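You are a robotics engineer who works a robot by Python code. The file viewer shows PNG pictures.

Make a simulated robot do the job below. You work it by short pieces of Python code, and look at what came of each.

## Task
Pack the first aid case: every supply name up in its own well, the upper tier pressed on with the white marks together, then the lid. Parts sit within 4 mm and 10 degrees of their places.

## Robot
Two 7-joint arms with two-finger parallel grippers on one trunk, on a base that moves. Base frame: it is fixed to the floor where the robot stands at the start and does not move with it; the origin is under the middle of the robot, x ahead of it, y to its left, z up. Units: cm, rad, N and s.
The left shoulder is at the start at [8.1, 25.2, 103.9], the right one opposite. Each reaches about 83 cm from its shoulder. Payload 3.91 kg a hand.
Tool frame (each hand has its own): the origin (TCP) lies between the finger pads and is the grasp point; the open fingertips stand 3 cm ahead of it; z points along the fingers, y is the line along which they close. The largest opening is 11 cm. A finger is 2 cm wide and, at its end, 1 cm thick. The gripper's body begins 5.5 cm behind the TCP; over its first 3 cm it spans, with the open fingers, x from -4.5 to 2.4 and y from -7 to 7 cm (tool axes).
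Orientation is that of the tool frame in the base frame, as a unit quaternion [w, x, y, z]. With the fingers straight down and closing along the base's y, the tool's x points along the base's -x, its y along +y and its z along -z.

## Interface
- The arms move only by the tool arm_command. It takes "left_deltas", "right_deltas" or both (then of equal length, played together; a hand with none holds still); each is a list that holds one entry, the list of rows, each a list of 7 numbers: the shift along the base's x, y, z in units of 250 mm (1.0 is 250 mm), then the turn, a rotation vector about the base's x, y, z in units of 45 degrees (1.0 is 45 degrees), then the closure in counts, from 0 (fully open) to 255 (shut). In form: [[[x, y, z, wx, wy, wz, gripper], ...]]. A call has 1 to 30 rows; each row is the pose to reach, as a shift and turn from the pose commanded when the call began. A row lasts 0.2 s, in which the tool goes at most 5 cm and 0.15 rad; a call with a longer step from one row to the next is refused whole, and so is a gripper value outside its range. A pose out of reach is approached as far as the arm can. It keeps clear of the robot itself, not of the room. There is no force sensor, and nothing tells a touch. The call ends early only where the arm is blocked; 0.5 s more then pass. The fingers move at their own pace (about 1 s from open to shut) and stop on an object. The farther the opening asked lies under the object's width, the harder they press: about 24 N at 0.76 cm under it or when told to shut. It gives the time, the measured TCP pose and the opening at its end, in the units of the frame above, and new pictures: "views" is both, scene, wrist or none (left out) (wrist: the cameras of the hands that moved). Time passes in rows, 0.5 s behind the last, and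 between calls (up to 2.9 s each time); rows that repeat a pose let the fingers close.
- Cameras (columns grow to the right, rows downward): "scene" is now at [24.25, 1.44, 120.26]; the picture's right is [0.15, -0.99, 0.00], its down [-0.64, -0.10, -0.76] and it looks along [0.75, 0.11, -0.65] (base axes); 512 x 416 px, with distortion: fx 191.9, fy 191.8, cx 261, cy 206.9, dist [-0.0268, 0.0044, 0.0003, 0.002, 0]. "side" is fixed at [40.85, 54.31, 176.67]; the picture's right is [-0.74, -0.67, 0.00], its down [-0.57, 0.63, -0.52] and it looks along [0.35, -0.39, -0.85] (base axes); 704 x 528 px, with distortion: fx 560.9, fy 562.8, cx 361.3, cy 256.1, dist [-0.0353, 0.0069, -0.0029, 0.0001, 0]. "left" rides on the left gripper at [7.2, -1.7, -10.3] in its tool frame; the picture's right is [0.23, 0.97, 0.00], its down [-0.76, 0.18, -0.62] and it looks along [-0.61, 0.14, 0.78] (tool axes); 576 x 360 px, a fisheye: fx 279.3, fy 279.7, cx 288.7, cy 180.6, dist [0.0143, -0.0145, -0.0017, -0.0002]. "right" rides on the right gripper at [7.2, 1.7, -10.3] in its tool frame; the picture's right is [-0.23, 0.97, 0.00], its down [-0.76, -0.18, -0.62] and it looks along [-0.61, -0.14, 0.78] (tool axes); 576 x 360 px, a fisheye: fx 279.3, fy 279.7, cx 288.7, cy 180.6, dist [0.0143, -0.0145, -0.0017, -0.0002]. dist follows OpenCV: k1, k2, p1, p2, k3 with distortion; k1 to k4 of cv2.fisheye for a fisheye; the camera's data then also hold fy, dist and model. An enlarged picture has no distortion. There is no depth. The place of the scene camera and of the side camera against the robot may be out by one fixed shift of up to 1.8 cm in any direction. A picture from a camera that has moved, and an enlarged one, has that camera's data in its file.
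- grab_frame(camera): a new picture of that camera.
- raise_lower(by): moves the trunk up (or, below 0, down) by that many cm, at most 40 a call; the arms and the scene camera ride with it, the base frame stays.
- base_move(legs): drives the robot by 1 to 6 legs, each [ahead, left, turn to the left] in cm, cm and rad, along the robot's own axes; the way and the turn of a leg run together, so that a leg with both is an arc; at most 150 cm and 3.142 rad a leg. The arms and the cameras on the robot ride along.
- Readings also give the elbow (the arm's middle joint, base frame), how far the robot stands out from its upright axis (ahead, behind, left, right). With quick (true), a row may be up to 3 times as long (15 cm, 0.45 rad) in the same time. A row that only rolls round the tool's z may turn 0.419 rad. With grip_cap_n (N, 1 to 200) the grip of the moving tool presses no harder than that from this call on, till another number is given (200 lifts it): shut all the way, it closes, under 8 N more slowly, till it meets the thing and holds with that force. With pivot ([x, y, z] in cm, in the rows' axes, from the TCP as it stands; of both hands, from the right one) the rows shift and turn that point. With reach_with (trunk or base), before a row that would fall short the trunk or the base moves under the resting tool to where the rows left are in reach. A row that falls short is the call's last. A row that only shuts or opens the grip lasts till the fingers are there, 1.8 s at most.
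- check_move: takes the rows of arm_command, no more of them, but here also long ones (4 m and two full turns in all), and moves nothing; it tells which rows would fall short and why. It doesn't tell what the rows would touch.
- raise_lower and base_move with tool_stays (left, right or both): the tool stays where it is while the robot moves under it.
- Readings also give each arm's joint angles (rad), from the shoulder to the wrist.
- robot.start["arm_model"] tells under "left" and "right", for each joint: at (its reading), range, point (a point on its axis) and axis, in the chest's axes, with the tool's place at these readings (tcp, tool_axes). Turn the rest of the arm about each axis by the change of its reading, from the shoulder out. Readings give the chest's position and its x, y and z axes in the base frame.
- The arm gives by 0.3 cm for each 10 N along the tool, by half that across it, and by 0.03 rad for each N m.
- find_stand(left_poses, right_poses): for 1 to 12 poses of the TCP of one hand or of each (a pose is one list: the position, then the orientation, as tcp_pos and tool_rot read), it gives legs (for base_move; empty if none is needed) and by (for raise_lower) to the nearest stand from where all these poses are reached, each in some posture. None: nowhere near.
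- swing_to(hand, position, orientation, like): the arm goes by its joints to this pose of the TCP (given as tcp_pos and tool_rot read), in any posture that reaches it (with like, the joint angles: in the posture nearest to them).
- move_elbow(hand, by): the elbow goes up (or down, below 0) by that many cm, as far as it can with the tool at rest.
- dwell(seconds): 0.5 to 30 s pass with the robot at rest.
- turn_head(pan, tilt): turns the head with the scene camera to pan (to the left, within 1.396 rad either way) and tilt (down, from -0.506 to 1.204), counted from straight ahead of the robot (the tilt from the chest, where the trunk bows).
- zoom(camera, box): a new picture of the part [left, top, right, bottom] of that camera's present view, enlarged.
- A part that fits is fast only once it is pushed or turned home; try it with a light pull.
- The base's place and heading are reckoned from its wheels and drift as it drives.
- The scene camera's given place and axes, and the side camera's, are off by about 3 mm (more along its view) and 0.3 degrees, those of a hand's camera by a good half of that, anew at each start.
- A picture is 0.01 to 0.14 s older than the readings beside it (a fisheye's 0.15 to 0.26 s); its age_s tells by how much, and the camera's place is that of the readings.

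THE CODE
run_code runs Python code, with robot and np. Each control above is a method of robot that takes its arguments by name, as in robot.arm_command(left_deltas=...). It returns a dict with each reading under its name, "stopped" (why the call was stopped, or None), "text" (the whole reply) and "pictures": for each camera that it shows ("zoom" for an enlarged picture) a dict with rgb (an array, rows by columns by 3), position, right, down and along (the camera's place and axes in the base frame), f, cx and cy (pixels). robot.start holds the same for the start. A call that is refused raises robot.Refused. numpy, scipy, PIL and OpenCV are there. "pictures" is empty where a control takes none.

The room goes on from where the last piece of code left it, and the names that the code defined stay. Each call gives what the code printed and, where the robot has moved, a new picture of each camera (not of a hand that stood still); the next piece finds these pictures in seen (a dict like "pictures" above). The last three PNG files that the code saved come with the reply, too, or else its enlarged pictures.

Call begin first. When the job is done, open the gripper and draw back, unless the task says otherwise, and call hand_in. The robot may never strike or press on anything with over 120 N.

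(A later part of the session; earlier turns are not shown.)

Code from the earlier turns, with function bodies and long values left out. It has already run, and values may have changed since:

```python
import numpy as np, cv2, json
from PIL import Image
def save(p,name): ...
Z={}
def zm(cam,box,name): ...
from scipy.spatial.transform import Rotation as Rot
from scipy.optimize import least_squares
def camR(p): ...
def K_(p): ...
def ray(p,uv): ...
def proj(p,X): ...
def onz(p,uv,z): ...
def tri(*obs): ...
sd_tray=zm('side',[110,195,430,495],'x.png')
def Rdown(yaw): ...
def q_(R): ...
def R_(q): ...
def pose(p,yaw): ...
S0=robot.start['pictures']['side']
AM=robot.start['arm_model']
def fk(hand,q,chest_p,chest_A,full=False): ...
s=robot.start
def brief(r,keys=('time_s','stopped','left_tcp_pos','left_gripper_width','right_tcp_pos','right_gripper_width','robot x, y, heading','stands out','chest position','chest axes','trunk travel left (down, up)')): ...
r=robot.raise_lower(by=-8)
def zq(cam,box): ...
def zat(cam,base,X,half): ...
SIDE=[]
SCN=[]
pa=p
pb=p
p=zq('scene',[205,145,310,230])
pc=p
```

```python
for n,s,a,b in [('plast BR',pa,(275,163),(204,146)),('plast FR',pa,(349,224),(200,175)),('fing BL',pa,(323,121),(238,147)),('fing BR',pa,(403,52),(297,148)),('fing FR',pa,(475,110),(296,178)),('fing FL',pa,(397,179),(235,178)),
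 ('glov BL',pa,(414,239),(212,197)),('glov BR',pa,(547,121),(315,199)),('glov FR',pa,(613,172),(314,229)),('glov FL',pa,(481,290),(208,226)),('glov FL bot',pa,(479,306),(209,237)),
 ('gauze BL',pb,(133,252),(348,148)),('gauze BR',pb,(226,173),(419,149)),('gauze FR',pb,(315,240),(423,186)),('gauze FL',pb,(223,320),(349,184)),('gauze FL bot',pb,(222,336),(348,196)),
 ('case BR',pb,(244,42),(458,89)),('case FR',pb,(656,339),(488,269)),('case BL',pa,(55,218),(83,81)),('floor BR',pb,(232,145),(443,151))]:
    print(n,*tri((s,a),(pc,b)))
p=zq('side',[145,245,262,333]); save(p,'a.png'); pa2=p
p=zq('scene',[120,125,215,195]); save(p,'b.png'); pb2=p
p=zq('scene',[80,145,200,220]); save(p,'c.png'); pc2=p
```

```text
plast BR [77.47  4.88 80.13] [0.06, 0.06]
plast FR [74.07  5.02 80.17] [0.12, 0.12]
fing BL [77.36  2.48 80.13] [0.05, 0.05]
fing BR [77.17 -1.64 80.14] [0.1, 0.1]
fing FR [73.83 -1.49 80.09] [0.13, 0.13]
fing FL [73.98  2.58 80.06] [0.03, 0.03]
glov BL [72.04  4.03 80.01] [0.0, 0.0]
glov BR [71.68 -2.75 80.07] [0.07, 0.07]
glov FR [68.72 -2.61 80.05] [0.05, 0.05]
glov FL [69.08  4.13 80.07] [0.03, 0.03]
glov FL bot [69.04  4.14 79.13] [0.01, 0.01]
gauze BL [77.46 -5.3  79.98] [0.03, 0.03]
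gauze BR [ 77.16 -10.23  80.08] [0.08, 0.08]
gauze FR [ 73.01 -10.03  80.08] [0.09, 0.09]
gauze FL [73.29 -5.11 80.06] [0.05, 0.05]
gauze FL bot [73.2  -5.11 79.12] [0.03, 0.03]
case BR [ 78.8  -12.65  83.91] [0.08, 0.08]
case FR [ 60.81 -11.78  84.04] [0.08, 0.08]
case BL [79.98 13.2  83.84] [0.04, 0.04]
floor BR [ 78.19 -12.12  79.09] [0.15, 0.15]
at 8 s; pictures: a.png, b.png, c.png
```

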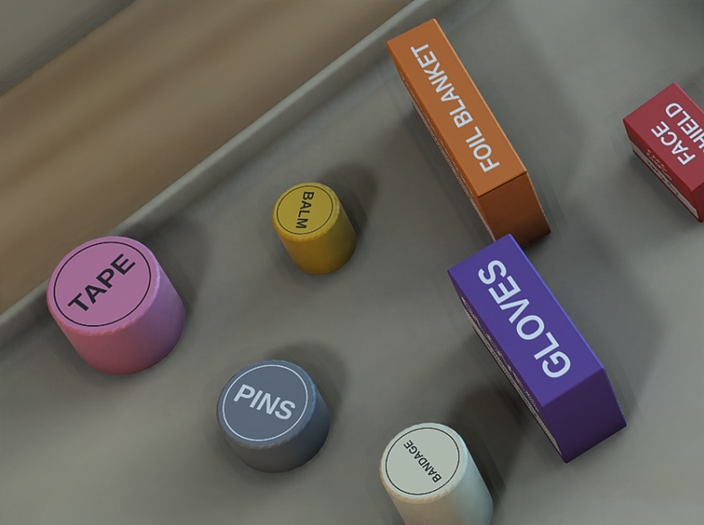

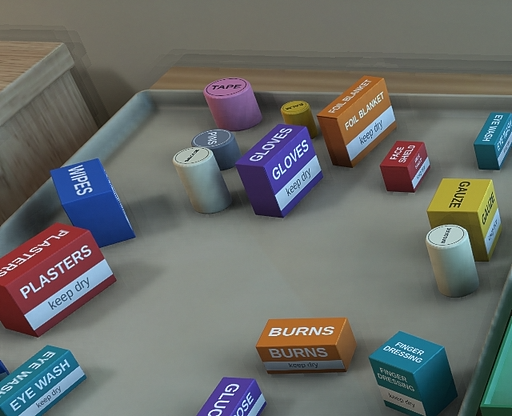

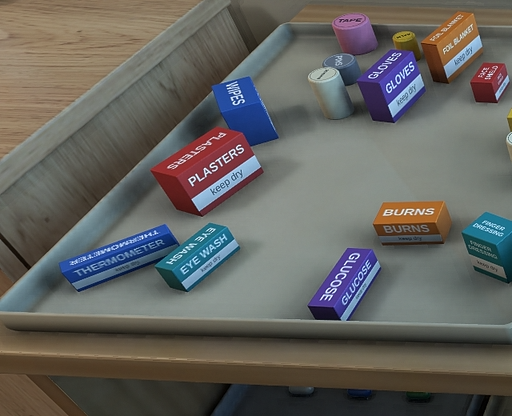

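```python
from scipy.ndimage import map_coordinates, gaussian_filter
def Rz(deg): 
    a=np.radians(deg); return np.array([[np.cos(a),-np.sin(a),0],[np.sin(a),np.cos(a),0],[0,0,1]])
def seg(a,b,n,m=0.12):
    a=np.array(a,float);b=np.array(b,float); t=np.linspace(m,1-m,n)[:,None]; d=(b-a)/np.linalg.norm(b-a)
    return a+(b-a)*t, np.tile(d,(n,1))
# local models: return points, tangents, visible(cam local)
def box_local(L,W,H,c,n=8,parts='tvb'):
    P=[];T=[];V=[]
    cs=[(L/2,W/2),(-L/2,W/2),(-L/2,-W/2),(L/2,-W/2)]
    fv=[c[1]>W/2,c[0]<-L/2,c[1]<-W/2,c[0]>L/2]
    for i in range(4):
        a=cs[i];b=cs[(i+1)%4]
        for A,B,v in (((*a,H),(*b,H),'t' in parts),((*a,0),(*b,0),fv[i] and 'b' in parts),((*a,0),(*a,H),(fv[i] or fv[i-1]) and 'v' in parts)):
            p,t=seg(A,B,n);P.append(p);T.append(t);V.append(np.full(n,bool(v)))
    return np.vstack(P),np.vstack(T),np.concatenate(V)
def circ(r,z,n):
    a=np.linspace(0,2*np.pi,n,endpoint=False)
    return np.c_[r*np.cos(a),r*np.sin(a),np.full(n,z)],np.c_[-np.sin(a),np.cos(a),np.zeros(n)]
def cyl_local(D,H,c,n=40,parts='tvb'):
    r=D/2;P=[];T=[];V=[]
    p,t=circ(r,H,n);P.append(p);T.append(t);V.append(np.full(n,'t' in parts))
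    p,t=circ(r,0,n);P.append(p);T.append(t);V.append((p[:,:2]@c[:2]>r*r)&('b' in parts))
    d=np.hypot(c[0],c[1]); a0=np.arctan2(c[1],c[0]); da=np.arccos(min(r/max(d,1e-6),1))
    for s in(1,-1):
        a=a0+s*da; p,t=seg((r*np.cos(a),r*np.sin(a),0),(r*np.cos(a),r*np.sin(a),H),10);P.append(p);T.append(t);V.append(np.full(10,d>r and 'v' in parts))
    return np.vstack(P),np.vstack(T),np.concatenate(V)
def item_model(it,cam,parts='tvb'):
    R=Rz(it['yaw']); o=np.array([it['x'],it['y'],it['z']]); c=R.T@(cam-o)
    P,T,V=box_local(it['L'],it['W'],it['H'],c,parts=parts) if it['kind']=='box' else cyl_local(it['L'],it['H'],c,parts=parts)
    return P@R.T+o,T@R.T,V
def prep(p,sig=1.0):
    k='_g%g'%sig
    if k not in p: p[k]=gaussian_filter(np.sqrt(p['rgb'].astype(np.float32))*16,(sig,sig,0))
    return p[k]
def find_edges(p,P,T,V,rng,thr=1.2):
    uv=proj(p,P); t=proj(p,P+0.01*T)-uv; t/=np.maximum(np.linalg.norm(t,axis=1),1e-9)[:,None]; n=np.c_[-t[:,1],t[:,0]]
    H,W=p['rgb'].shape[:2]; m=rng+3
    ok=V&(uv[:,0]>m)&(uv[:,0]<W-m)&(uv[:,1]>m)&(uv[:,1]<H-m)&((P-p['position'])@p['along']>1)
    idx=np.where(ok)[0]
    if len(idx)==0: return idx,np.zeros((0,2)),np.zeros((0,2))
    s=np.arange(-rng-1,rng+1.01,0.5); g=prep(p); prof=0
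    for o in(-2,0,2):
        q=uv[idx,None,:]+s[None,:,None]*n[idx,None,:]+o*t[idx,None,:]
        prof=prof+np.stack([map_coordinates(g[:,:,c],[q[...,1],q[...,0]],order=1,mode='nearest') for c in range(3)],-1)/3
    G=np.linalg.norm(prof[:,2:]-prof[:,:-2],axis=-1); ss=s[1:-1]
    pk=np.zeros_like(G,bool); pk[:,1:-1]=(G[:,1:-1]>=G[:,:-2])&(G[:,1:-1]>=G[:,2:])
    sc=np.sqrt(G)*pk*np.exp(-0.5*(ss/(0.8*rng))**2)[None]
    j=np.clip(sc.argmax(1),1,len(ss)-2); r=np.arange(len(idx)); a,b,c=G[r,j-1],G[r,j],G[r,j+1]
    off=ss[j]+0.5*np.clip(0.5*(a-c)/np.minimum(a-2*b+c,-1e-6),-1,1)
    k=(b>thr)&(sc.max(1)>0)
    return idx[k],(uv[idx]+off[:,None]*n[idx])[k],n[idx][k]
def fit(model,par,free,pics,rngs=(10,6,4,3),prior=None,picf=None):
    par=dict(par); p0=dict(par)
    pf=picf or (lambda q,p:p)
    for rng in rngs:
        obs=[]
        for p in pics:
            pp=pf(par,p); P,T,V=model(par,pp); prep(p); pp['_g1']=p['_g1']; idx,e,n=find_edges(pp,P,T,V,rng)
            if len(idx): obs.append((p,idx,e,n))
        def res(x,pr=True):
            q=dict(par); q.update(zip(free,x)); out=[]
            for p,idx,e,n in obs:
                pp=pf(q,p); P=model(q,pp)[0]; out.append(((proj(pp,P[idx])-e)*n).sum(1))
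            if pr and prior: out.append(np.array([(q[k]-p0[k])/s for k,s in prior.items()]))
            return np.concatenate(out)
        sol=least_squares(res,[par[k] for k in free],loss='cauchy',f_scale=max(0.7,rng/5),x_scale='jac',max_nfev=25)
        par.update(zip(free,map(float,sol.x)))
    r=res(sol.x,False); par['_n']=len(r); par['_in']=float((abs(r)<1.5).mean()); par['_med']=float(np.median(abs(r)))
    return par
def draw(p,sets,name=None,col=(255,255,0)):
    im=p['rgb'].copy()
    for P,T,V in sets:
        if V.any():
            for u,v in proj(p,P[V]):
                if abs(u)<5000 and abs(v)<5000: cv2.circle(im,(int(round(u*16)),int(round(v*16))),16,col,-1,cv2.LINE_AA,4)
    if name: Image.fromarray(im).save(name)
    return im
def best(pics,X):
    sc=[]
    for p in pics:
        H,W=p['rgb'].shape[:2]; u,v=proj(p,X)[0]; sc.append(min(u,W-u,v,H-v))
    return pics[int(np.argmax(sc))]
A=zq('side',[140,220,290,345]);B=zq('side',[280,240,410,400]);C=zq('side',[170,335,320,470])
init={'eye2':(A,2.2,[(530,50),(556,31),(621,96),(596,115)]),'foil':(A,4,[(330,135),(362,117),(425,228),(391,244)]),'face':(A,2.2,[(495,187),(531,163),(579,214),(542,238)]),'gloves':(A,4,[(372,294),(415,269),(481,365),(437,392)]),
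'gauze':(B,3.6,[(204,89),(246,54),(294,94),(252,128)]),'finger':(B,3.2,[(426,249),(480,231),(497,268),(442,287)]),'burns':(B,2.2,[(274,340),(331,280),(365,307),(308,368)]),'glucose':(B,2,[(329,411),(354,391),(430,467),(405,488)]),
'wipes':(C,3.8,[(125,55),(238,69),(220,133),(106,119)]),'plasters':(C,4,[(271,153),(327,126),(380,252),(324,279)]),'eye1':(C,2,[(494,257),(526,241),(578,340),(546,357)]),'thermo':(C,1.9,[(435,317),(466,319),(447,482),(415,479)])}
IT={}
for k,(p,H,c) in init.items():
    X=onz(p,c,79+H); e1=(X[1]-X[0]+X[2]-X[3])/2; e2=(X[2]-X[1]+X[3]-X[0])/2
    if np.linalg.norm(e1)<np.linalg.norm(e2): e1,e2=e2,e1
    m=X.mean(0); IT[k]=dict(kind='box',x=m[0],y=m[1],z=79.,yaw=(np.degrees(np.arctan2(e1[1],e1[0]))+90)%180-90,L=np.linalg.norm(e1),W=np.linalg.norm(e2),H=H)
for k,(p,H,c,D) in {'tape':(A,3,(129,303),3.6),'balm':(A,2.3,(273,251),2),'pins':(A,2,(244,386),3),'band2':(A,4,(354,427),2.5),'band1':(B,4,(312,138),2.5)}.items():
    m=onz(p,[c],79+H)[0]; IT[k]=dict(kind='cyl',x=m[0],y=m[1],z=79.,yaw=0.,L=D,W=D,H=H)
def show(k,it): print(k.ljust(9),' '.join('%s %.2f'%(a,b) for a,b in it.items() if not isinstance(b,(str,list,tuple,np.ndarray))))
imod=lambda q,p:item_model(q,p['position'])
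for k,it in IT.items():
    X=[it['x'],it['y'],80.5]; pics=[best(SIDE,X),best(SCN,X)]
    IT[k]=fit(imod,it,['x','y','z','L','H']+(['W','yaw'] if it['kind']=='box' else []),pics,prior={'z':0.1}); show(k,IT[k])
draw(sd_tray,[item_model(it,sd_tray['position']) for it in IT.values()],'a.png')
draw(pb2,[item_model(it,pb2['position']) for it in IT.values()],'b.png')
draw(pc2,[item_model(it,pc2['position']) for it in IT.values()],'c.png')
```

```text
eye2      x 97.28 y 20.45 z 78.99 yaw -4.20 L 5.15 W 1.63 H 2.13 _n 144.00 _in 0.95 _med 0.45
foil      x 98.59 y 31.36 z 78.96 yaw -15.23 L 6.87 W 1.75 H 4.19 _n 140.00 _in 0.88 _med 0.40
face      x 93.29 y 26.60 z 79.01 yaw -4.73 L 3.75 W 2.09 H 2.13 _n 144.00 _in 0.92 _med 0.36
gloves    x 90.92 y 34.99 z 78.98 yaw -11.52 L 5.95 W 2.24 H 4.20 _n 144.00 _in 0.96 _med 0.41
gauze     x 84.41 y 19.99 z 79.11 yaw -1.84 L 4.16 W 3.43 H 3.86 _n 141.00 _in 0.77 _med 0.40
finger    x 67.94 y 19.68 z 79.48 yaw 62.99 L 3.26 W 2.66 H 3.30 _n 143.00 _in 0.95 _med 0.24
burns     x 71.76 y 27.36 z 79.03 yaw -87.58 L 4.75 W 2.65 H 2.19 _n 144.00 _in 0.97 _med 0.25
glucose   x 64.72 y 30.05 z 79.30 yaw -5.20 L 6.06 W 1.92 H 1.72 _n 144.00 _in 0.92 _med 0.30
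wipes     x 86.59 y 47.03 z 79.01 yaw 34.27 L 5.37 W 3.16 H 3.77 _n 141.00 _in 0.94 _med 0.39
plasters  x 77.41 y 45.67 z 79.06 yaw -20.04 L 6.55 W 2.80 H 3.99 _n 144.00 _in 0.95 _med 0.36
eye1      x 67.78 y 42.18 z 79.09 yaw -17.75 L 5.16 W 1.66 H 2.17 _n 144.00 _in 0.99 _med 0.25
thermo    x 67.86 y 47.95 z 79.10 yaw -49.59 L 7.03 W 1.37 H 1.73 _n 144.00 _in 0.90 _med 0.48
tape      x 102.59 y 43.01 z 78.99 yaw 0.00 L 3.58 W 3.60 H 2.84 _n 159.00 _in 0.91 _med 0.44
balm      x 100.20 y 36.85 z 79.02 yaw 0.00 L 2.18 W 2.00 H 2.34 _n 158.00 _in 0.94 _med 0.40
pins      x 95.80 y 41.97 z 79.08 yaw 0.00 L 2.93 W 3.00 H 2.00 _n 152.00 _in 0.67 _med 0.68
band2     x 89.65 y 40.28 z 79.00 yaw 0.00 L 2.64 W 2.50 H 3.88 _n 158.00 _in 0.84 _med 0.61
band1     x 79.43 y 19.81 z 79.00 yaw 0.00 L 2.68 W 2.50 H 3.95 _n 160.00 _in 0.88 _med 0.46
at 8 s; pictures: a.png, b.png, c.png
```

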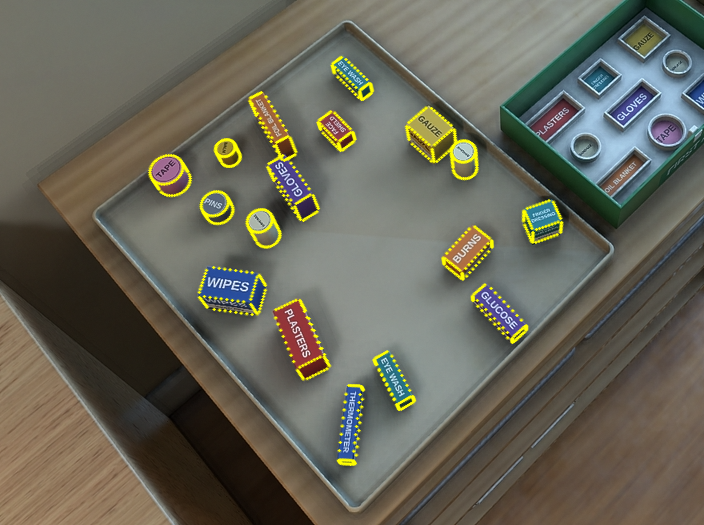

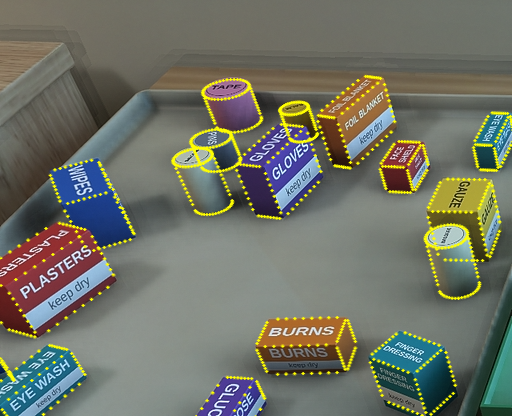

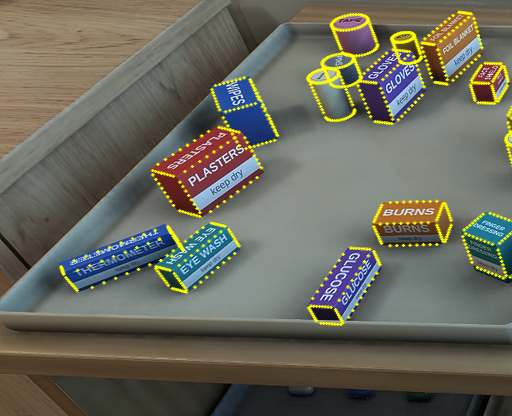

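```python
r=robot.grab_frame(camera='scene')
cur={}
def upd(r):
    global last
    last=r
    return r
def tcp(h): return np.array(last[h+'_tcp_pos'],float)
def rot(h): return R_(last[h+'_tool_rot'])
last=robot.dwell(seconds=0.5)
print(repr(last['right_tcp_pos']),repr(last['right_tool_rot']),repr(seen['scene']['position'].tolist()))
p=zq('scene',[290,140,440,262]); save(p,'a.png'); pg=p
p=zq('side',[448,95,565,183]); save(p,'b.png'); pu1=p
p=zq('side',[480,70,597,158]); save(p,'c.png'); pu2=p
print(proj(pg,[tcp('right')+[0,s*5.5,-3] for s in (1,-1)]))
```

```text
[40.94, -13.93, 97.38] [0.0, -0.001, 1.0, 0.0] [23.82, -0.02, 119.43]
[[ 83.29 340.34]
 [319.41 340.17]]
at 9 s; pictures: scene, side, a.png, b.png, c.png
```

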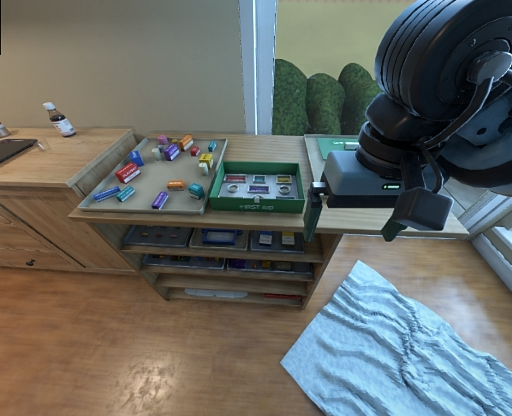

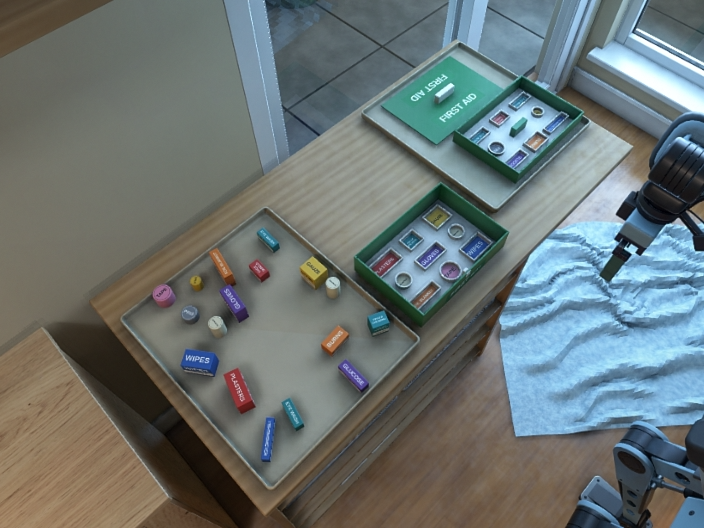

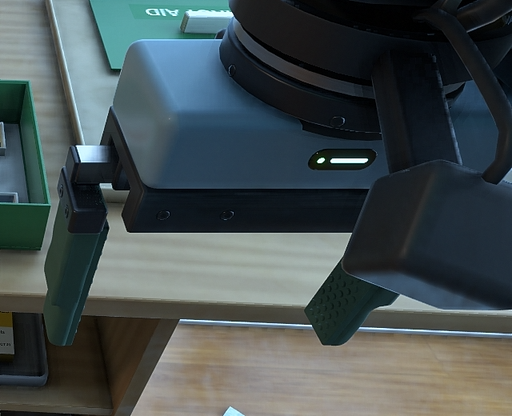

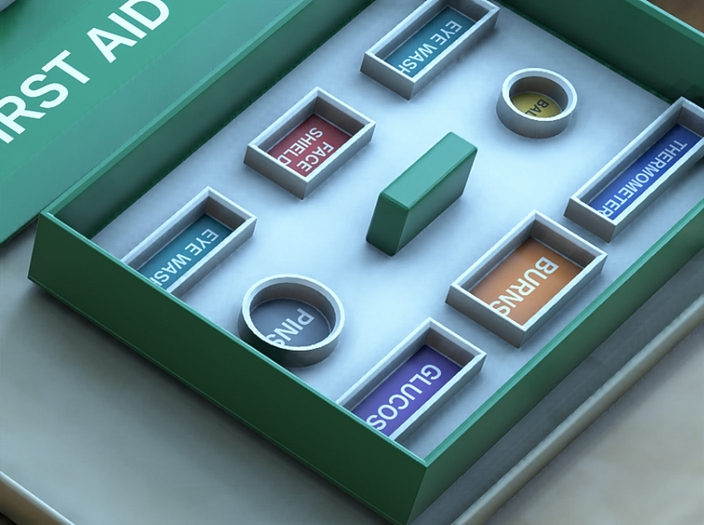

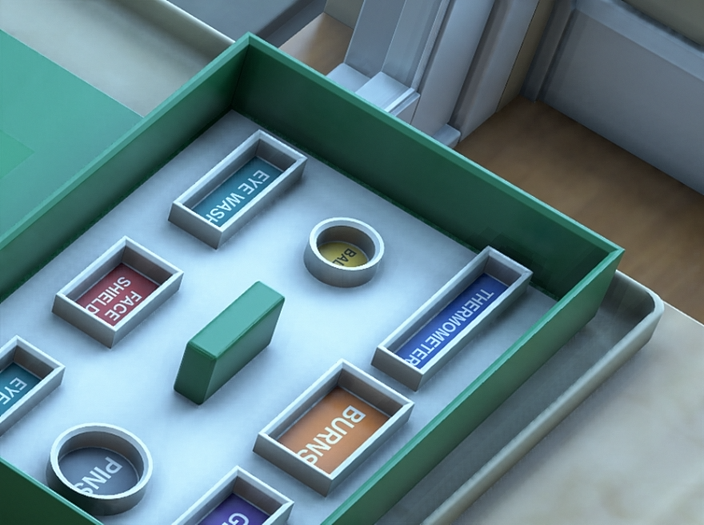

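```python
G={'left':0,'right':0}
def w2g(w): return float(np.clip(255*(1-w/11.),0,255))
def rows_to(dp,rv,g,vs=4.0,ws=0.12,ease=True):
    n=max(1,int(np.ceil(max(np.linalg.norm(dp)/vs,np.linalg.norm(rv)/ws))))
    return [list(np.r_[dp*(i+1)/n/25,rv*(i+1)/n/(np.pi/4),g]) for i in range(n)]
def send(h,rows,**kw):
    global last
    rows=[[float(a) for a in r] for r in rows]
    r=robot.arm_command(**{h+'_deltas':[rows]},**kw); last=r; G[h]=rows[-1][6]
    if r['stopped']: print('STOPPED:',r['stopped'])
    return r
def rel(h,dp=(0,0,0),rv=(0,0,0),g=None,vs=4.0,ws=0.12,hold=0,**kw):
    dp=np.array(dp,float);rv=np.array(rv,float); g=G[h] if g is None else g
    n=max(1,int(np.ceil(max(np.linalg.norm(dp)/vs,np.linalg.norm(rv)/ws)))); parts=int(np.ceil((n+hold)/29))
    for i in range(parts):
        rows=rows_to(dp/parts,rv/parts,g,vs,ws)
        if i==parts-1: rows+= [rows[-1]]*min(hold,30-len(rows))
        r=send(h,rows,**kw)
        if r['stopped']: break
    return r
def yaw_of(h):
    y=rot(h).as_matrix()[:,1]; return float(np.degrees(np.arctan2(-y[0],y[1])))
def goto(h,P,R=None,g=None,**kw):
    if R is None: R=rot(h)
    elif not isinstance(R,Rot): R=Rdown(R)
    return rel(h,np.array(P,float)-tcp(h),(R*rot(h).inv()).as_rotvec(),g,**kw)
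def grip(h,w=None,g=None,**kw):
    return send(h,[[0,0,0,0,0,0,w2g(w) if g is None else g]],**kw)
def st(h): print(h,'t',last['time_s'],'tcp',tcp(h),'yaw %.2f'%yaw_of(h),'zax',np.round(rot(h).as_matrix()[:,2],4).tolist(),'w',last[h+'_gripper_width'],'q',last[h+'_joint angles'],'elb',last[h+'_elbow'])
goto('right',[50,-3,112],0,g=w2g(4)); st('right')
last=robot.turn_head(pan=0.0,tilt=0.3); C2=last['pictures']['scene']
p=zat('scene',C2,tcp('right')+[0,0,2],60); save(p,'a.png'); pf1=p
print(proj(p,[tcp('right')+[x,s*2,-3] for s in (1,-1) for x in(-1,1)]))
```

```text
right t 10.5 tcp [ 50.38  -2.89 112.06] yaw 0.11 zax [-0.006, -0.002, -1.0] w 4.03 q [2.649, 0.187, -1.454, 1.278, -1.141, 1.901, -1.951] elb [37.3, -28.44, 119.95]
[[194.77 356.03]
 [193.14 324.3 ]
 [313.41 355.97]
 [304.06 324.24]]
at 12 s; pictures: scene, right, side, a.png
```

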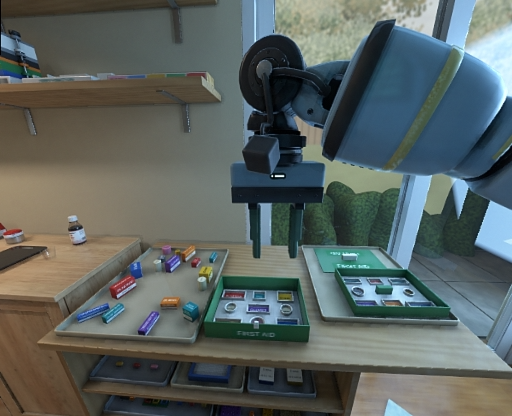

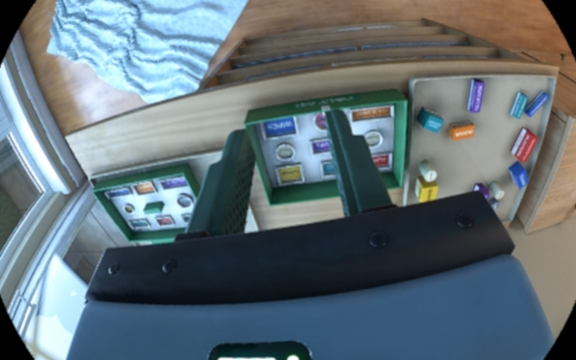

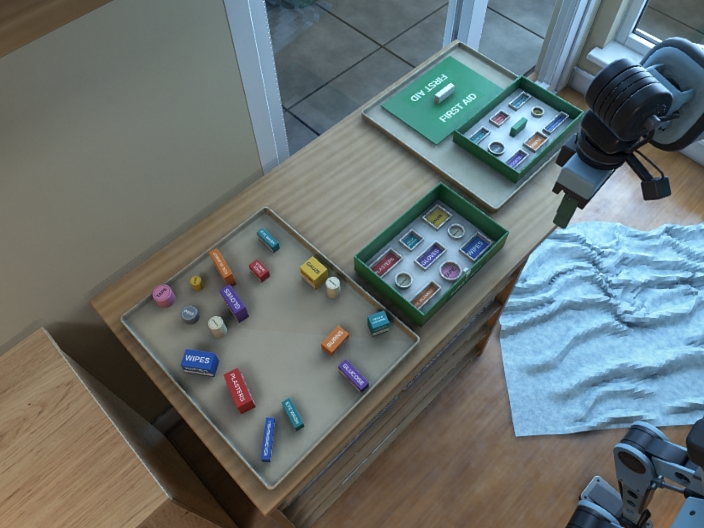

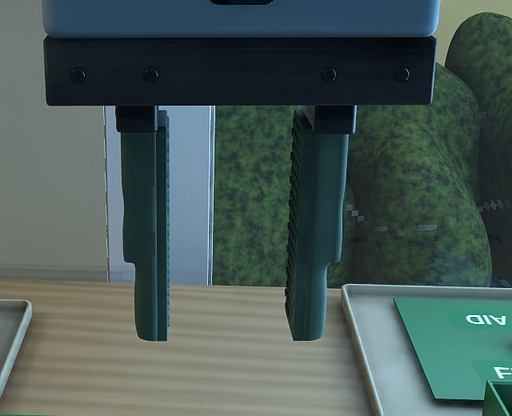

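```python
st('right')
d=ray(C2,[(222,101),(205,92),(188,131)])
for x in (95,115): print(x,C2['position']+d*((x-C2['position'][0])/d[:,0])[:,None])
p=zq('scene',[330,240,455,330]); save(p,'a.png'); pu3=p
p=zq('scene',[300,230,390,290]); save(p,'b.png'); pl1=p
p=zq('side',[378,50,510,150]); save(p,'c.png'); pl2=p
```

```text
right t 11.8 tcp [ 50.38  -2.85 112.07] yaw 0.12 zax [-0.004, -0.004, -1.0] w 4.03 q [2.649, 0.187, -1.452, 1.279, -1.143, 1.899, -1.95] elb [37.44, -28.53, 120.21]
95 [[ 95.    12.69 139.36]
 [ 95.    18.07 142.04]
 [ 95.    24.81 130.22]]
115 [[115.    16.35 143.56]
 [115.    23.27 147.01]
 [115.    31.96 131.79]]
at 12 s; pictures: a.png, b.png, c.png
```

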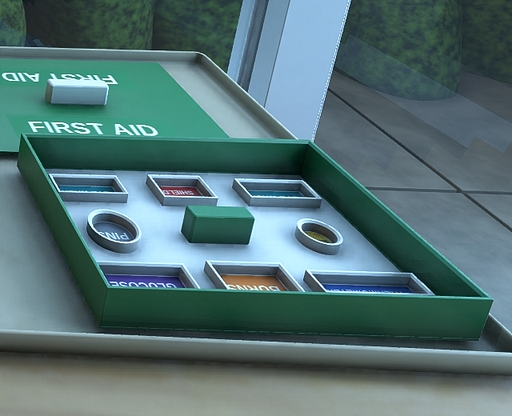

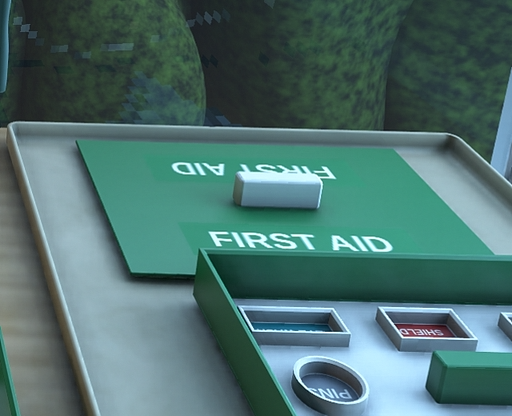

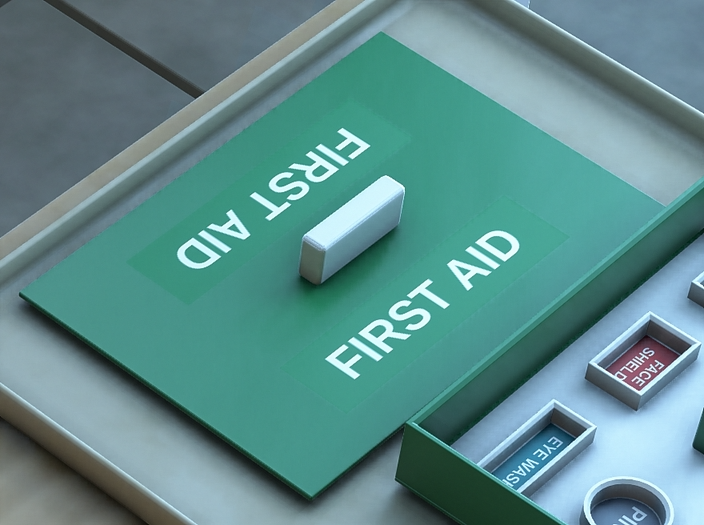

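```python
for n,s,a,t,b in [('BL',pu1,(39,213),pu3,(21,135)),('BR',pu2,(249,32),pu3,(313,141)),('FR',pu2,(624,249),pu3,(493,299)),('FL',pu1,(427,467),pu3,(106,288)),('FR bot',pu2,(589,319),pu3,(479,340)),('BL bot',pu1,(28,278),pu3,(18,170)),
 ('face BL',pu1,(248,144),pu3,(147,174)),('face FR',pu1,(375,121),pu3,(217,198)),('face FL bot',pu1,(302,198),pu3,(163,204)),('burns BL',pu1,(450,285),pu3,(205,261)),('burns BR',pu1,(536,210),pu3,(279,264)),('thermo BL',pu2,(377,347),pu3,(305,270)),
 ('handle FR top',pu2,(284,297),pu3,(254,218)),('handle BL top',pu2,(188,346),pu3,(185,206)),('handle FL bot',pu2,(198,404),pu3,(190,242)),
 ('lid BL',pl2,(20,294),pl1,(76,140)),('lid BR',pl2,(382,32),pl1,(394,149)),('lid FL',pl2,(310,498),pl1,(131,273)),('lidh FR top',pl2,(405,189),pl1,(322,181)),('lidh FL bot',pl2,(319,285),pl1,(241,208)),('lidh BL top',pl2,(303,236),pl1,(237,171))]:
    print(n,*tri((s,a),(t,b)))
```

```text
BL [ 86.29 -27.58  82.25] [0.11, 0.11]
BR [ 85.37 -54.    82.12] [0.05, 0.05]
FR [ 67.27 -53.1   82.29] [0.01, 0.01]
FL [ 68.07 -26.73  82.57] [0.12, 0.12]
FR bot [ 67.38 -53.24  78.45] [0.12, 0.12]
BL bot [ 86.33 -27.78  78.42] [0.16, 0.16]
face BL [ 83.45 -38.13  80.09] [0.05, 0.05]
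face FR [ 80.45 -42.66  79.97] [0.09, 0.09]
face FL bot [ 80.55 -38.09  79.19] [0.01, 0.01]
burns BL [ 73.31 -37.3   79.94] [0.08, 0.08]
burns BR [ 72.99 -42.85  79.96] [0.1, 0.1]
thermo BL [ 72.39 -44.4   79.92] [0.06, 0.06]
handle FR top [ 76.02 -42.54  81.61] [0.04, 0.04]
handle BL top [ 77.29 -37.7   81.72] [0.04, 0.04]
handle FL bot [ 76.27 -37.99  79.03] [0.02, 0.02]
lid BL [106.06 -24.88  79.18] [0.01, 0.01]
lid BR [104.84 -51.    79.  ] [0.03, 0.03]
lid FL [ 88.23 -23.98  79.09] [0.03, 0.03]
lidh FR top [ 95.65 -40.18  81.61] [0.05, 0.05]
lidh FL bot [ 96.15 -34.76  79.05] [0.03, 0.03]
lidh BL top [ 97.29 -34.58  81.5 ] [0.01, 0.01]
at 12 s; pictures: none, as the robot has not moved
```

```python
goto('right',[38,-24,104],0); st('right')
goto('left',[36,42,102],0,g=w2g(4)); st('left')
last=robot.turn_head(pan=0.0,tilt=0.8)
last=robot.base_move(legs=[[10,10,0],[17,0,0]]); brief(last)
```

```text
right t 13.7 tcp [ 37.7  -24.45 103.99] yaw -0.46 zax [0.006, 0.006, -1.0] w 4.03 q [2.559, 0.998, -1.375, 2.176, -1.072, 1.859, -1.859] elb [26.66, -51.89, 112.4]
left t 15.0 tcp [ 36.    41.76 102.26] yaw 0.11 zax [-0.004, 0.002, -1.0] w 3.96 q [0.766, 2.033, 0.112, 2.108, 2.115, -1.588, 0.527] elb [8.22, 54.76, 119.12]
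{'time_s': 19.2, 'stopped': None, 'left_tcp_pos': [62.04, 51.75, 102.21], 'left_gripper_width': 3.96, 'right_tcp_pos': [63.87, -14.51, 103.93], 'right_gripper_width': 4.03, 'robot x, y, heading': [26.3, 9.68, 0.005], 'stands out': [42.3, 31.5, 62.8, 58.3], 'chest position': [32.53, 9.84, 105.1], 'chest axes': [[0.833, 0.004, -0.553], [-0.005, 1.0, 0.0], [0.553, 0.003, 0.833]], 'trunk travel left (down, up)': [-30.1, 21.4]}
at 19 s; pictures: scene, right, left, side
```

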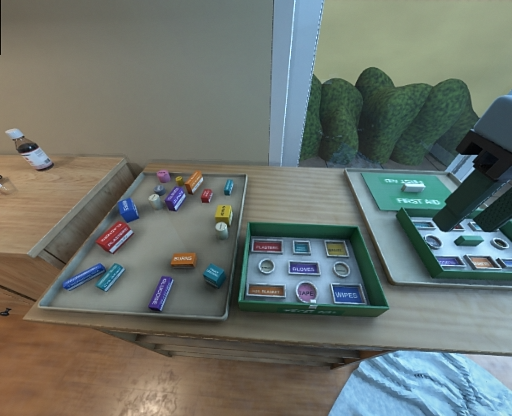

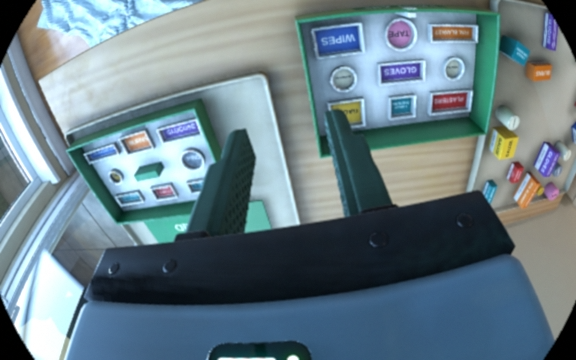

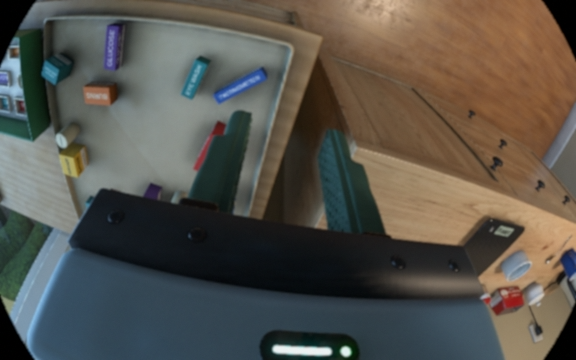

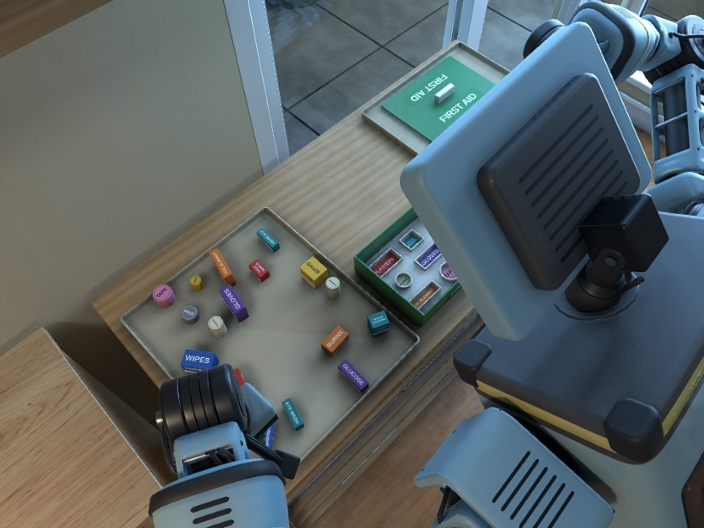

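```python
last=robot.base_move(legs=[[5.5,0.3,-0.15]]); brief(last)
def chk(h,P,R):
    if not isinstance(R,Rot): R=Rdown(R)
    return robot.check_move(**{h+'_deltas':[[[float(a) for a in np.r_[(np.array(P)-tcp(h))/25,(R*rot(h).inv()).as_rotvec()/(np.pi/4),G[h]]]]]})['text']
for P,y in [((102.6,43,83.5),0),((102.6,43,92),0),((65,9,85),0),((65,9,85),-90),((65,1,85),0),((76,-8,85),-90),((76,-8,85),0),((68,48,83),-50),((97,20,83),0)]: print('L',P,y,chk('left',P,y))
for P,y in [((82,-49,83),0),((82,-49,83),90),((70,-49,83),-90),((96.5,-37.5,83),90),((70.5,0.6,88),90),((70.5,0.6,88),-90),((72,27,83),90),((65,30,83),0)]: print('R',P,y,chk('right',P,y))
```

```text
{'time_s': 22.8, 'stopped': "stopped in leg 1: the robot was blocked (the scanner: something stands in the base's way); the commanded pose is now the measured one", 'left_tcp_pos': [71.29, 47.13, 102.24], 'left_gripper_width': 3.96, 'right_tcp_pos': [65.16, -19.01, 104.0], 'right_gripper_width': 4.03, 'robot x, y, heading': [30.85, 9.38, -0.111], 'stands out': [42.2, 31.6, 62.8, 58.3], 'chest position': [37.03, 8.98, 105.02], 'chest axes': [[0.828, -0.097, -0.553], [0.116, 0.993, 0.0], [0.549, -0.064, 0.833]], 'trunk travel left (down, up)': [-30.1, 21.4]}
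L (102.6, 43, 83.5) 0 every row is in reach
L (102.6, 43, 92) 0 every row is in reach
L (65, 9, 85) 0 left hand would fall short: row 1 (row 1: joint 2 at its end (1 is at the shoulder); short by 7.8 cm and 0.017 rad; another posture of the arm reaches the last pose; with reach_with the robot looks for a place from which the rows are in reach)
L (65, 9, 85) -90 left hand would fall short: row 1 (row 1: joint 2 at its end (1 is at the shoulder); short by 8.0 cm and 0.262 rad; another posture of the arm reaches the last pose; with reach_with the robot looks for a place from which the rows are in reach)
L (65, 1, 85) 0 left hand would fall short: row 1 (row 1: joint 2 at its end (1 is at the shoulder); short by 15.7 cm and 0.035 rad; another posture of the arm reaches the last pose; with reach_with the robot looks for a place from which the rows are in reach)
L (76, -8, 85) -90 left hand would fall short: row 1 (row 1: joint 2 at its end (1 is at the shoulder); short by 24.5 cm and 0.628 rad; another posture of the arm reaches the last pose; with reach_with the robot looks for a place from which the rows are in reach)
L (76, -8, 85) 0 left hand would fall short: row 1 (row 1: joint 2 at its end (1 is at the shoulder); short by 24.5 cm and 0.052 rad; another posture of the arm reaches the last pose; with reach_with the robot looks for a place from which the rows are in reach)
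L (68, 48, 83) -50 every row is in reach
L (97, 20, 83) 0 left hand would fall short: row 1 (row 1: joint 2 at its end (1 is at the shoulder); short by 5.6 cm and 0.017 rad; another posture of the arm reaches the last pose; with reach_with the robot looks for a place from which the rows are in reach)
R (82, -49, 83) 0 right hand would fall short: row 1 (row 1: joint 7 at its end (1 is at the shoulder); short by 4.1 cm and 0.017 rad; another posture of the arm reaches the last pose; with reach_with the robot looks for a place from which the rows are in reach)
R (82, -49, 83) 90 right hand would fall short: row 1 (row 1: joint 7 at its end (1 is at the shoulder); short by 23.9 cm and 1.012 rad; another posture of the arm reaches the last pose; with reach_with the robot looks for a place from which the rows are in reach)
R (70, -49, 83) -90 every row is in reach
R (96.5, -37.5, 83) 90 right hand would fall short: row 1 (row 1: joint 7 at its end (1 is at the shoulder); short by 24.2 cm and 0.977 rad; another posture of the arm reaches the last pose; with reach_with the robot looks for a place from which the rows are in reach)
R (70.5, 0.6, 88) 90 right hand would fall short: row 1 (row 1: joint 7 at its end (1 is at the shoulder); short by 2.7 cm and 0.175 rad; another posture of the arm reaches the last pose; with reach_with the robot looks for a place from which the rows are in reach)
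R (70.5, 0.6, 88) -90 every row is in reach
R (72, 27, 83) 90 right hand would fall short: row 1 (row 1: the arm would meet the robot's body; short by 6.4 cm and 0.209 rad; no clear posture reaches the last pose from here; it does with the base 7.1 cm ahead and 7.1 to the left; it does with the tool turned by [0.262, 0.0, 0.0] rad about the base axes; with reach_with the robot looks for a place from which the rows are in reach)
R (65, 30, 83) 0 right hand would fall short: row 1 (row 1: the arm would meet the robot's body; short by 10.9 cm and 0.017 rad; no clear posture reaches the last pose from here; it does with the base 0.0 cm ahead and 10.0 to the left; it does with the tool turned by [0.524, 0.0, 0.0] rad about the base axes; with reach_with the robot looks for a place from which the rows are in reach)
at 23 s; pictures: scene, right, left, side
```

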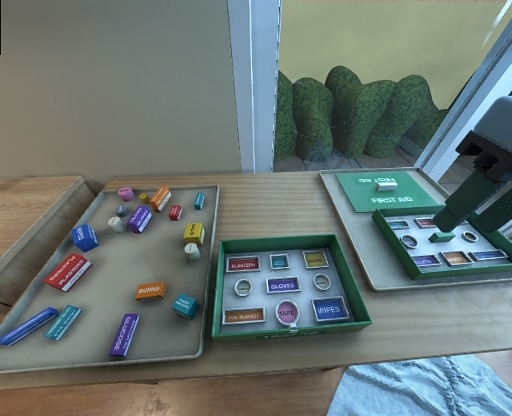

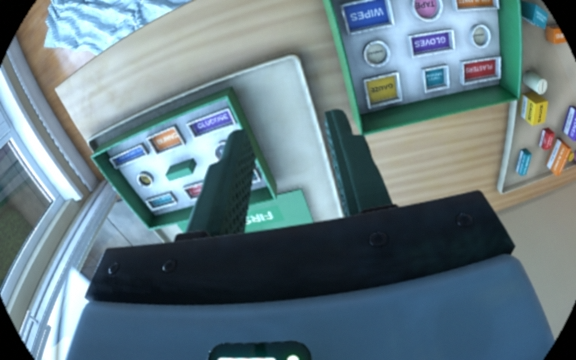

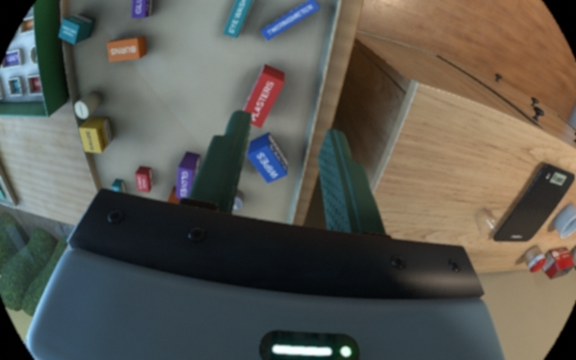

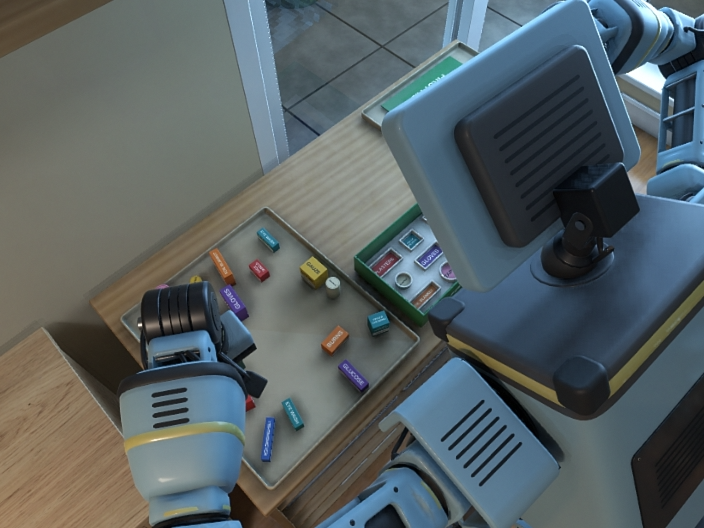

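```python
def ik(h,P,R,q0,wq=0.02):
    if not isinstance(R,Rot): R=Rdown(R)
    cp=np.array(last['chest position']);cA=last['chest axes']; rg=np.array(AM[h]['range']); q0=np.clip(q0,rg[:,0]+.02,rg[:,1]-.02)
    def f(q):
        p,T=fk(h,q,cp,cA); return np.r_[p-P,20*(Rot.from_matrix(T)*R.inv()).as_rotvec(),wq*(q-q0)]
    s=least_squares(f,q0,bounds=(rg[:,0],rg[:,1])); 
    return s.x,np.linalg.norm(s.fun[:6]),fk(h,s.x,cp,cA,True)[2][3]
st('left');st('right')
rs=np.random.RandomState(0)
for h,P in(('left',(78,30,97)),('right',(72,-28,97))):
    rg=np.array(AM[h]['range']); out=[]
    for i in range(40):
        q,e,el=ik(h,np.array(P,float),0,rs.uniform(rg[:,0],rg[:,1]))
        if e<0.05 and el[2]>100: out.append(np.r_[q,el])
    print(h); print(np.array(sorted(out,key=lambda a:(a[5]>0,a[8]))))
```

```text
left t 22.8 tcp [ 71.29  47.13 102.24] yaw -6.54 zax [-0.0039, 0.0022, -1.0] w 3.96 q [0.766, 2.033, 0.11, 2.108, 2.115, -1.588, 0.525] elb [45.06, 63.23, 119.34]
right t 22.8 tcp [ 65.16 -19.01 104.  ] yaw -7.11 zax [0.0082, 0.0035, -1.0] w 4.03 q [2.587, 1.0, -1.403, 2.175, -1.065, 1.848, -1.864] elb [50.67, -44.38, 113.02]
left
[[  0.17   2.57   0.45   2.05   2.35  -1.07   0.83  57.54  49.11 129.  ]
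 [  0.17   2.57   0.45   2.05   2.35  -1.07   0.83  57.54  49.11 129.  ]
 [  0.17   2.57   0.45   2.05   2.35  -1.07   0.83  57.54  49.11 129.  ]
 [  0.15   2.54   0.48   2.05   2.32  -1.09   0.85  57.8   49.78 128.4 ]
 [  0.14   2.52   0.5    2.05   2.3   -1.11   0.87  58.02  50.29 127.92]
 [  0.14   2.51   0.51   2.05   2.29  -1.12   0.88  58.11  50.49 127.72]
 [ -0.07   2.31   0.82   2.05   2.09  -1.33   1.04  60.54  54.8  121.75]
 [  2.03   0.9   -1.02   2.05   1.71  -2.01   1.27  66.97  55.54 102.62]
 [  2.03   0.9   -1.02   2.05   1.71  -2.01   1.27  66.97  55.54 102.62]
 [  2.03   0.9   -1.02   2.05   1.71  -2.01   1.27  66.97  55.54 102.62]
 [ -0.21   2.24   1.     2.05   2.01  -1.44   1.1   61.68  56.07 118.71]
 [ -0.24   2.23   1.04   2.05   2.    -1.46   1.11  61.91  56.27 118.08]
 [ -0.3    2.21   1.12   2.05   1.98  -1.5    1.13  62.32  56.58 116.95]
 [ -0.9    2.18   1.86   2.05   1.78  -1.86   1.24  65.78  56.75 106.6 ]
 [  0.15   2.54   0.48   2.05  -0.83   1.09  -2.29  57.82  49.86 128.34]
 [  2.03   0.9   -1.02   2.05  -1.43   2.01  -1.87  66.96  55.55 102.62]
 [  2.03   0.9   -1.02   2.05  -1.43   2.01  -1.87  66.96  55.55 102.62]
 [  2.03   0.9   -1.02   2.05  -1.43   2.01  -1.87  66.96  55.55 102.62]
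 [  2.03   0.9   -1.02   2.05  -1.43   2.01  -1.87  66.96  55.55 102.62]
 [  2.05   0.91  -1.04   2.05  -1.42   1.99  -1.87  66.87  55.68 102.96]
 [  2.27   0.96  -1.32   2.05  -1.35   1.84  -1.9   65.61  56.86 107.11]
 [  2.5    0.98  -1.6    2.05  -1.28   1.71  -1.94  64.4   57.25 110.86]]
right
[[  2.44   1.13  -1.53   1.99   1.8   -1.79   0.77  48.57 -46.73 108.73]
 [ -0.6    2.01   1.48   1.99   1.83  -1.74   0.76  48.15 -46.66 110.03]
 [ -0.34   2.04   1.16   1.99   1.9   -1.62   0.72  47.15 -46.14 113.54]
 [  2.     1.06  -0.99   1.99   1.69  -2.01   0.81  50.8  -46.05 102.69]
 [  2.     1.06  -0.99   1.99   1.69  -2.01   0.81  50.8  -46.05 102.69]
 [  2.     1.06  -0.99   1.99   1.69  -2.01   0.81  50.8  -46.05 102.69]
 [  0.02   2.18   0.69   1.99   2.05  -1.39   0.63  45.76 -43.73 120.08]
 [  0.13   2.29   0.51   1.99   2.14  -1.28   0.56  45.33 -41.7  123.32]
 [  0.16   2.32   0.46   1.99   2.17  -1.24   0.53  45.24 -40.91 124.36]
 [  0.23   2.46   0.3    1.99   2.3   -1.12   0.43  45.15 -37.86 127.6 ]
 [  0.27   2.57   0.2    1.99   2.42  -1.03   0.33  45.31 -35.12 129.78]
 [  0.27   2.57   0.2    1.99   2.42  -1.03   0.33  45.31 -35.12 129.78]
 [  2.     1.06  -0.99   1.99  -1.45   2.01  -2.33  50.8  -46.06 102.69]
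 [  2.     1.06  -0.99   1.99  -1.45   2.01  -2.33  50.8  -46.06 102.69]
 [  2.97   1.05  -2.19   1.99  -1.19   1.53  -2.45  46.51 -45.41 116.17]
 [ -0.05   2.14   0.79   1.99  -1.13   1.45  -2.49  46.03 -44.48 118.54]
 [  0.18   2.35   0.42   1.99  -0.94   1.21  -2.63  45.2  -40.33 125.06]
 [  0.27   2.57   0.2    1.99  -0.72   1.03  -2.81  45.31 -35.11 129.78]]
at 23 s; pictures: none, as the robot has not moved
```

```python
def swing(h,P,yaw,like):
    global last
    try:
        last=robot.swing_to(hand=h,position=[float(a) for a in P],orientation=q_(Rdown(yaw)),like=[float(a) for a in like]); print(last['stopped']); st(h)
    except robot.Refused as e: print('refused',e)
q,e,el=ik('left',np.array([74,40,101.]),-20,np.array([2.3,0.96,-1.32,2.05,1.79,-1.84,1.24])); print(q,e,el)
swing('left',[74,40,101],-20,q)
q,e,el=ik('right',np.array([70,-32,101.]),0,np.array([2.44,1.13,-1.53,1.99,1.8,-1.79,0.77])); print(q,e,el)
swing('right',[70,-32,101],0,q)
for P,y in [((102.6,43,83.5),0),((102.6,43,92),0),((65,9,85),0),((65,9,85),-90),((65,1,85),0),((65,1,85),-90),((65,-8,85),0),((65,-8,85),-90),((76,-8,85),-90),((76,-8,85),90),((76,-8,85),0),((68,48,83),-50),((97,20,83),0)]: print('L',P,y,chk('left',P,y)[:200])
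for P,y in [((82,-49,83),0),((82,-49,83),90),((70,-49,83),-90),((96.5,-37.5,83),90),((70.5,0.6,88),90),((70.5,0.6,88),-90),((72,27,83),90),((86,0,83),0)]: print('R',P,y,chk('right',P,y)[:200])
```

```text
[ 2.33  1.26 -1.23  2.12  1.9  -1.97  0.71] 1.5711561717915765e-05 [ 57.74  62.9  107.19]
None
left t 27.0 tcp [ 74.11  39.97 100.86] yaw -19.92 zax [-0.0016, 0.0023, -1.0] w 3.96 q [2.208, 1.239, -1.105, 2.117, 1.874, -1.998, 0.714] elb [58.24, 62.44, 106.19]
[ 2.5   1.21 -1.49  1.94  1.84 -1.9   0.67] 3.90013062290137e-06 [ 45.53 -47.57 109.44]
None
right t 33.0 tcp [ 70.01 -31.86 101.03] yaw -0.11 zax [0.006, -0.0, -1.0] w 4.03 q [2.52, 1.21, -1.51, 1.948, 1.847, -1.888, 0.672] elb [45.47, -47.67, 109.47]
L (102.6, 43, 83.5) 0 every row is in reach
L (102.6, 43, 92) 0 every row is in reach
L (65, 9, 85) 0 every row is in reach
L (65, 9, 85) -90 every row is in reach
L (65, 1, 85) 0 every row is in reach
L (65, 1, 85) -90 every row is in reach
L (65, -8, 85) 0 every row is in reach
L (65, -8, 85) -90 every row is in reach
L (76, -8, 85) -90 every row is in reach
L (76, -8, 85) 90 left hand would fall short: row 1 (row 1: the arm would meet the robot's body; short by 1.4 cm and 0.052 rad; another posture of the arm reaches the last pose; with reach_with the robot looks for a pl
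L (76, -8, 85) 0 every row is in reach
L (68, 48, 83) -50 every row is in reach
L (97, 20, 83) 0 every row is in reach
R (82, -49, 83) 0 every row is in reach
R (82, -49, 83) 90 every row is in reach
R (70, -49, 83) -90 every row is in reach
R (96.5, -37.5, 83) 90 every row is in reach
R (70.5, 0.6, 88) 90 every row is in reach
R (70.5, 0.6, 88) -90 every row is in reach
R (72, 27, 83) 90 right hand would fall short: row 1 (row 1: the arm would meet the robot's body; short by 5.7 cm and 0.157 rad; no clear posture reaches the last pose from here; it does with the base 7.1 cm ahead and 
R (86, 0, 83) 0 every row is in reach
at 33 s; pictures: scene, right, left, side
```

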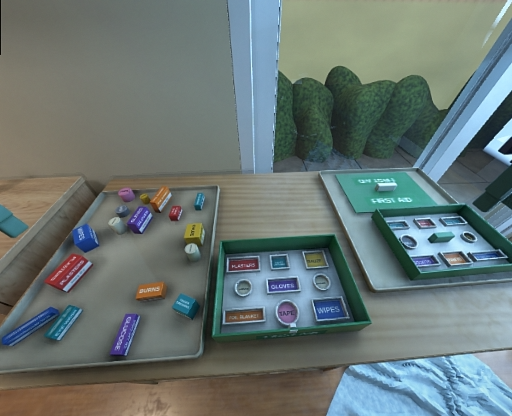

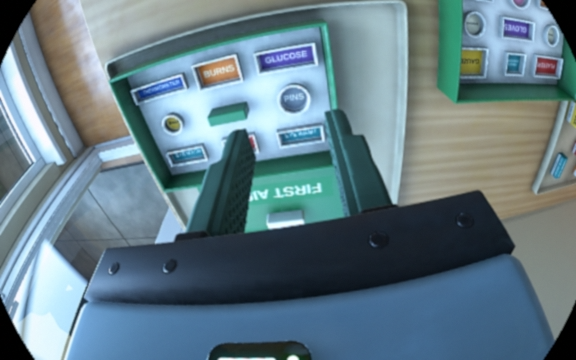

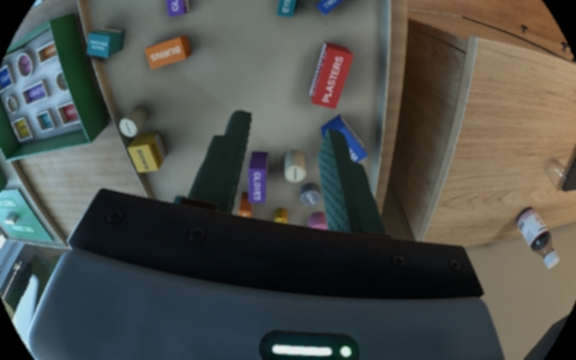

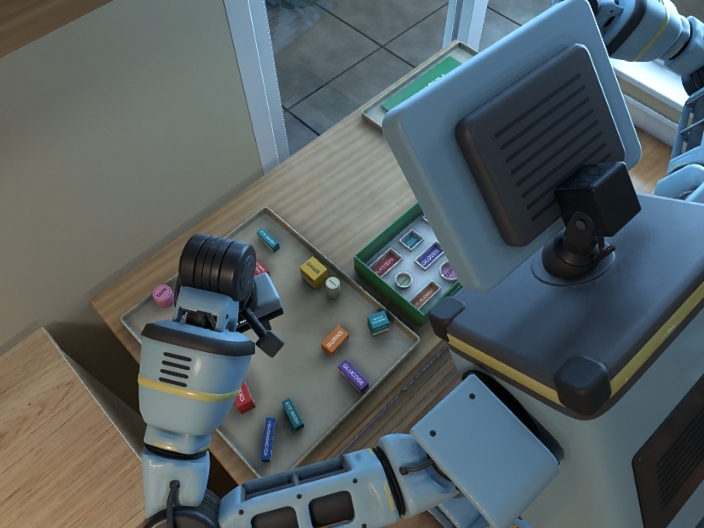

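```python
goto('left',[76,20,95],-20,g=0); 
goto('left',[72,1,92],-2.5,hold=2); st('left')
HP=robot.grab_frame(camera='left')['pictures']['left']
print({a:b for a,b in HP.items() if a!='rgb'})
p=zq('left',[168,20,408,170]); save(p,'a.png'); print({a:b for a,b in p.items() if a!='rgb'},p['rgb'].shape)
p=zq('left',[240,40,340,102]); save(p,'b.png'); print({a:b for a,b in p.items() if a!='rgb'},p['rgb'].shape)
```

```text
left t 36.1 tcp [72.11  0.71 92.2 ] yaw -2.63 zax [0.0082, 0.0098, -0.9999] w 10.96 q [2.218, 0.124, -1.456, 1.747, 1.656, -1.688, 1.7] elb [74.4, 31.16, 107.64]
{'position': array([ 64.71,  -0.58, 102.34]), 'right': array([-0.18,  0.98,  0.  ]), 'down': array([0.76, 0.14, 0.63]), 'along': array([ 0.62,  0.12, -0.77]), 'f': 279.3, 'cx': 288.7, 'cy': 180.6, 'fy': 279.7, 'dist': array([ 0.01, -0.01, -0.  , -0.  ]), 'model': 'fisheye', 'age_s': 0.186}
{'position': array([ 64.71,  -0.58, 102.34]), 'right': array([-0.18,  0.98,  0.  ]), 'down': array([0.76, 0.14, 0.63]), 'along': array([ 0.62,  0.12, -0.77]), 'f': 553.8, 'cx': 289.8, 'cy': 490.9, 'age_s': 0.186} (576, 576, 3)
{'position': array([ 64.71,  -0.58, 102.34]), 'right': array([-0.18,  0.98,  0.  ]), 'down': array([0.76, 0.14, 0.63]), 'along': array([ 0.62,  0.12, -0.77]), 'f': 1458.7, 'cx': 280.0, 'cy': 902.6, 'age_s': 0.186} (576, 576, 3)
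at 36 s; pictures: scene, left, side, a.png, b.png
```

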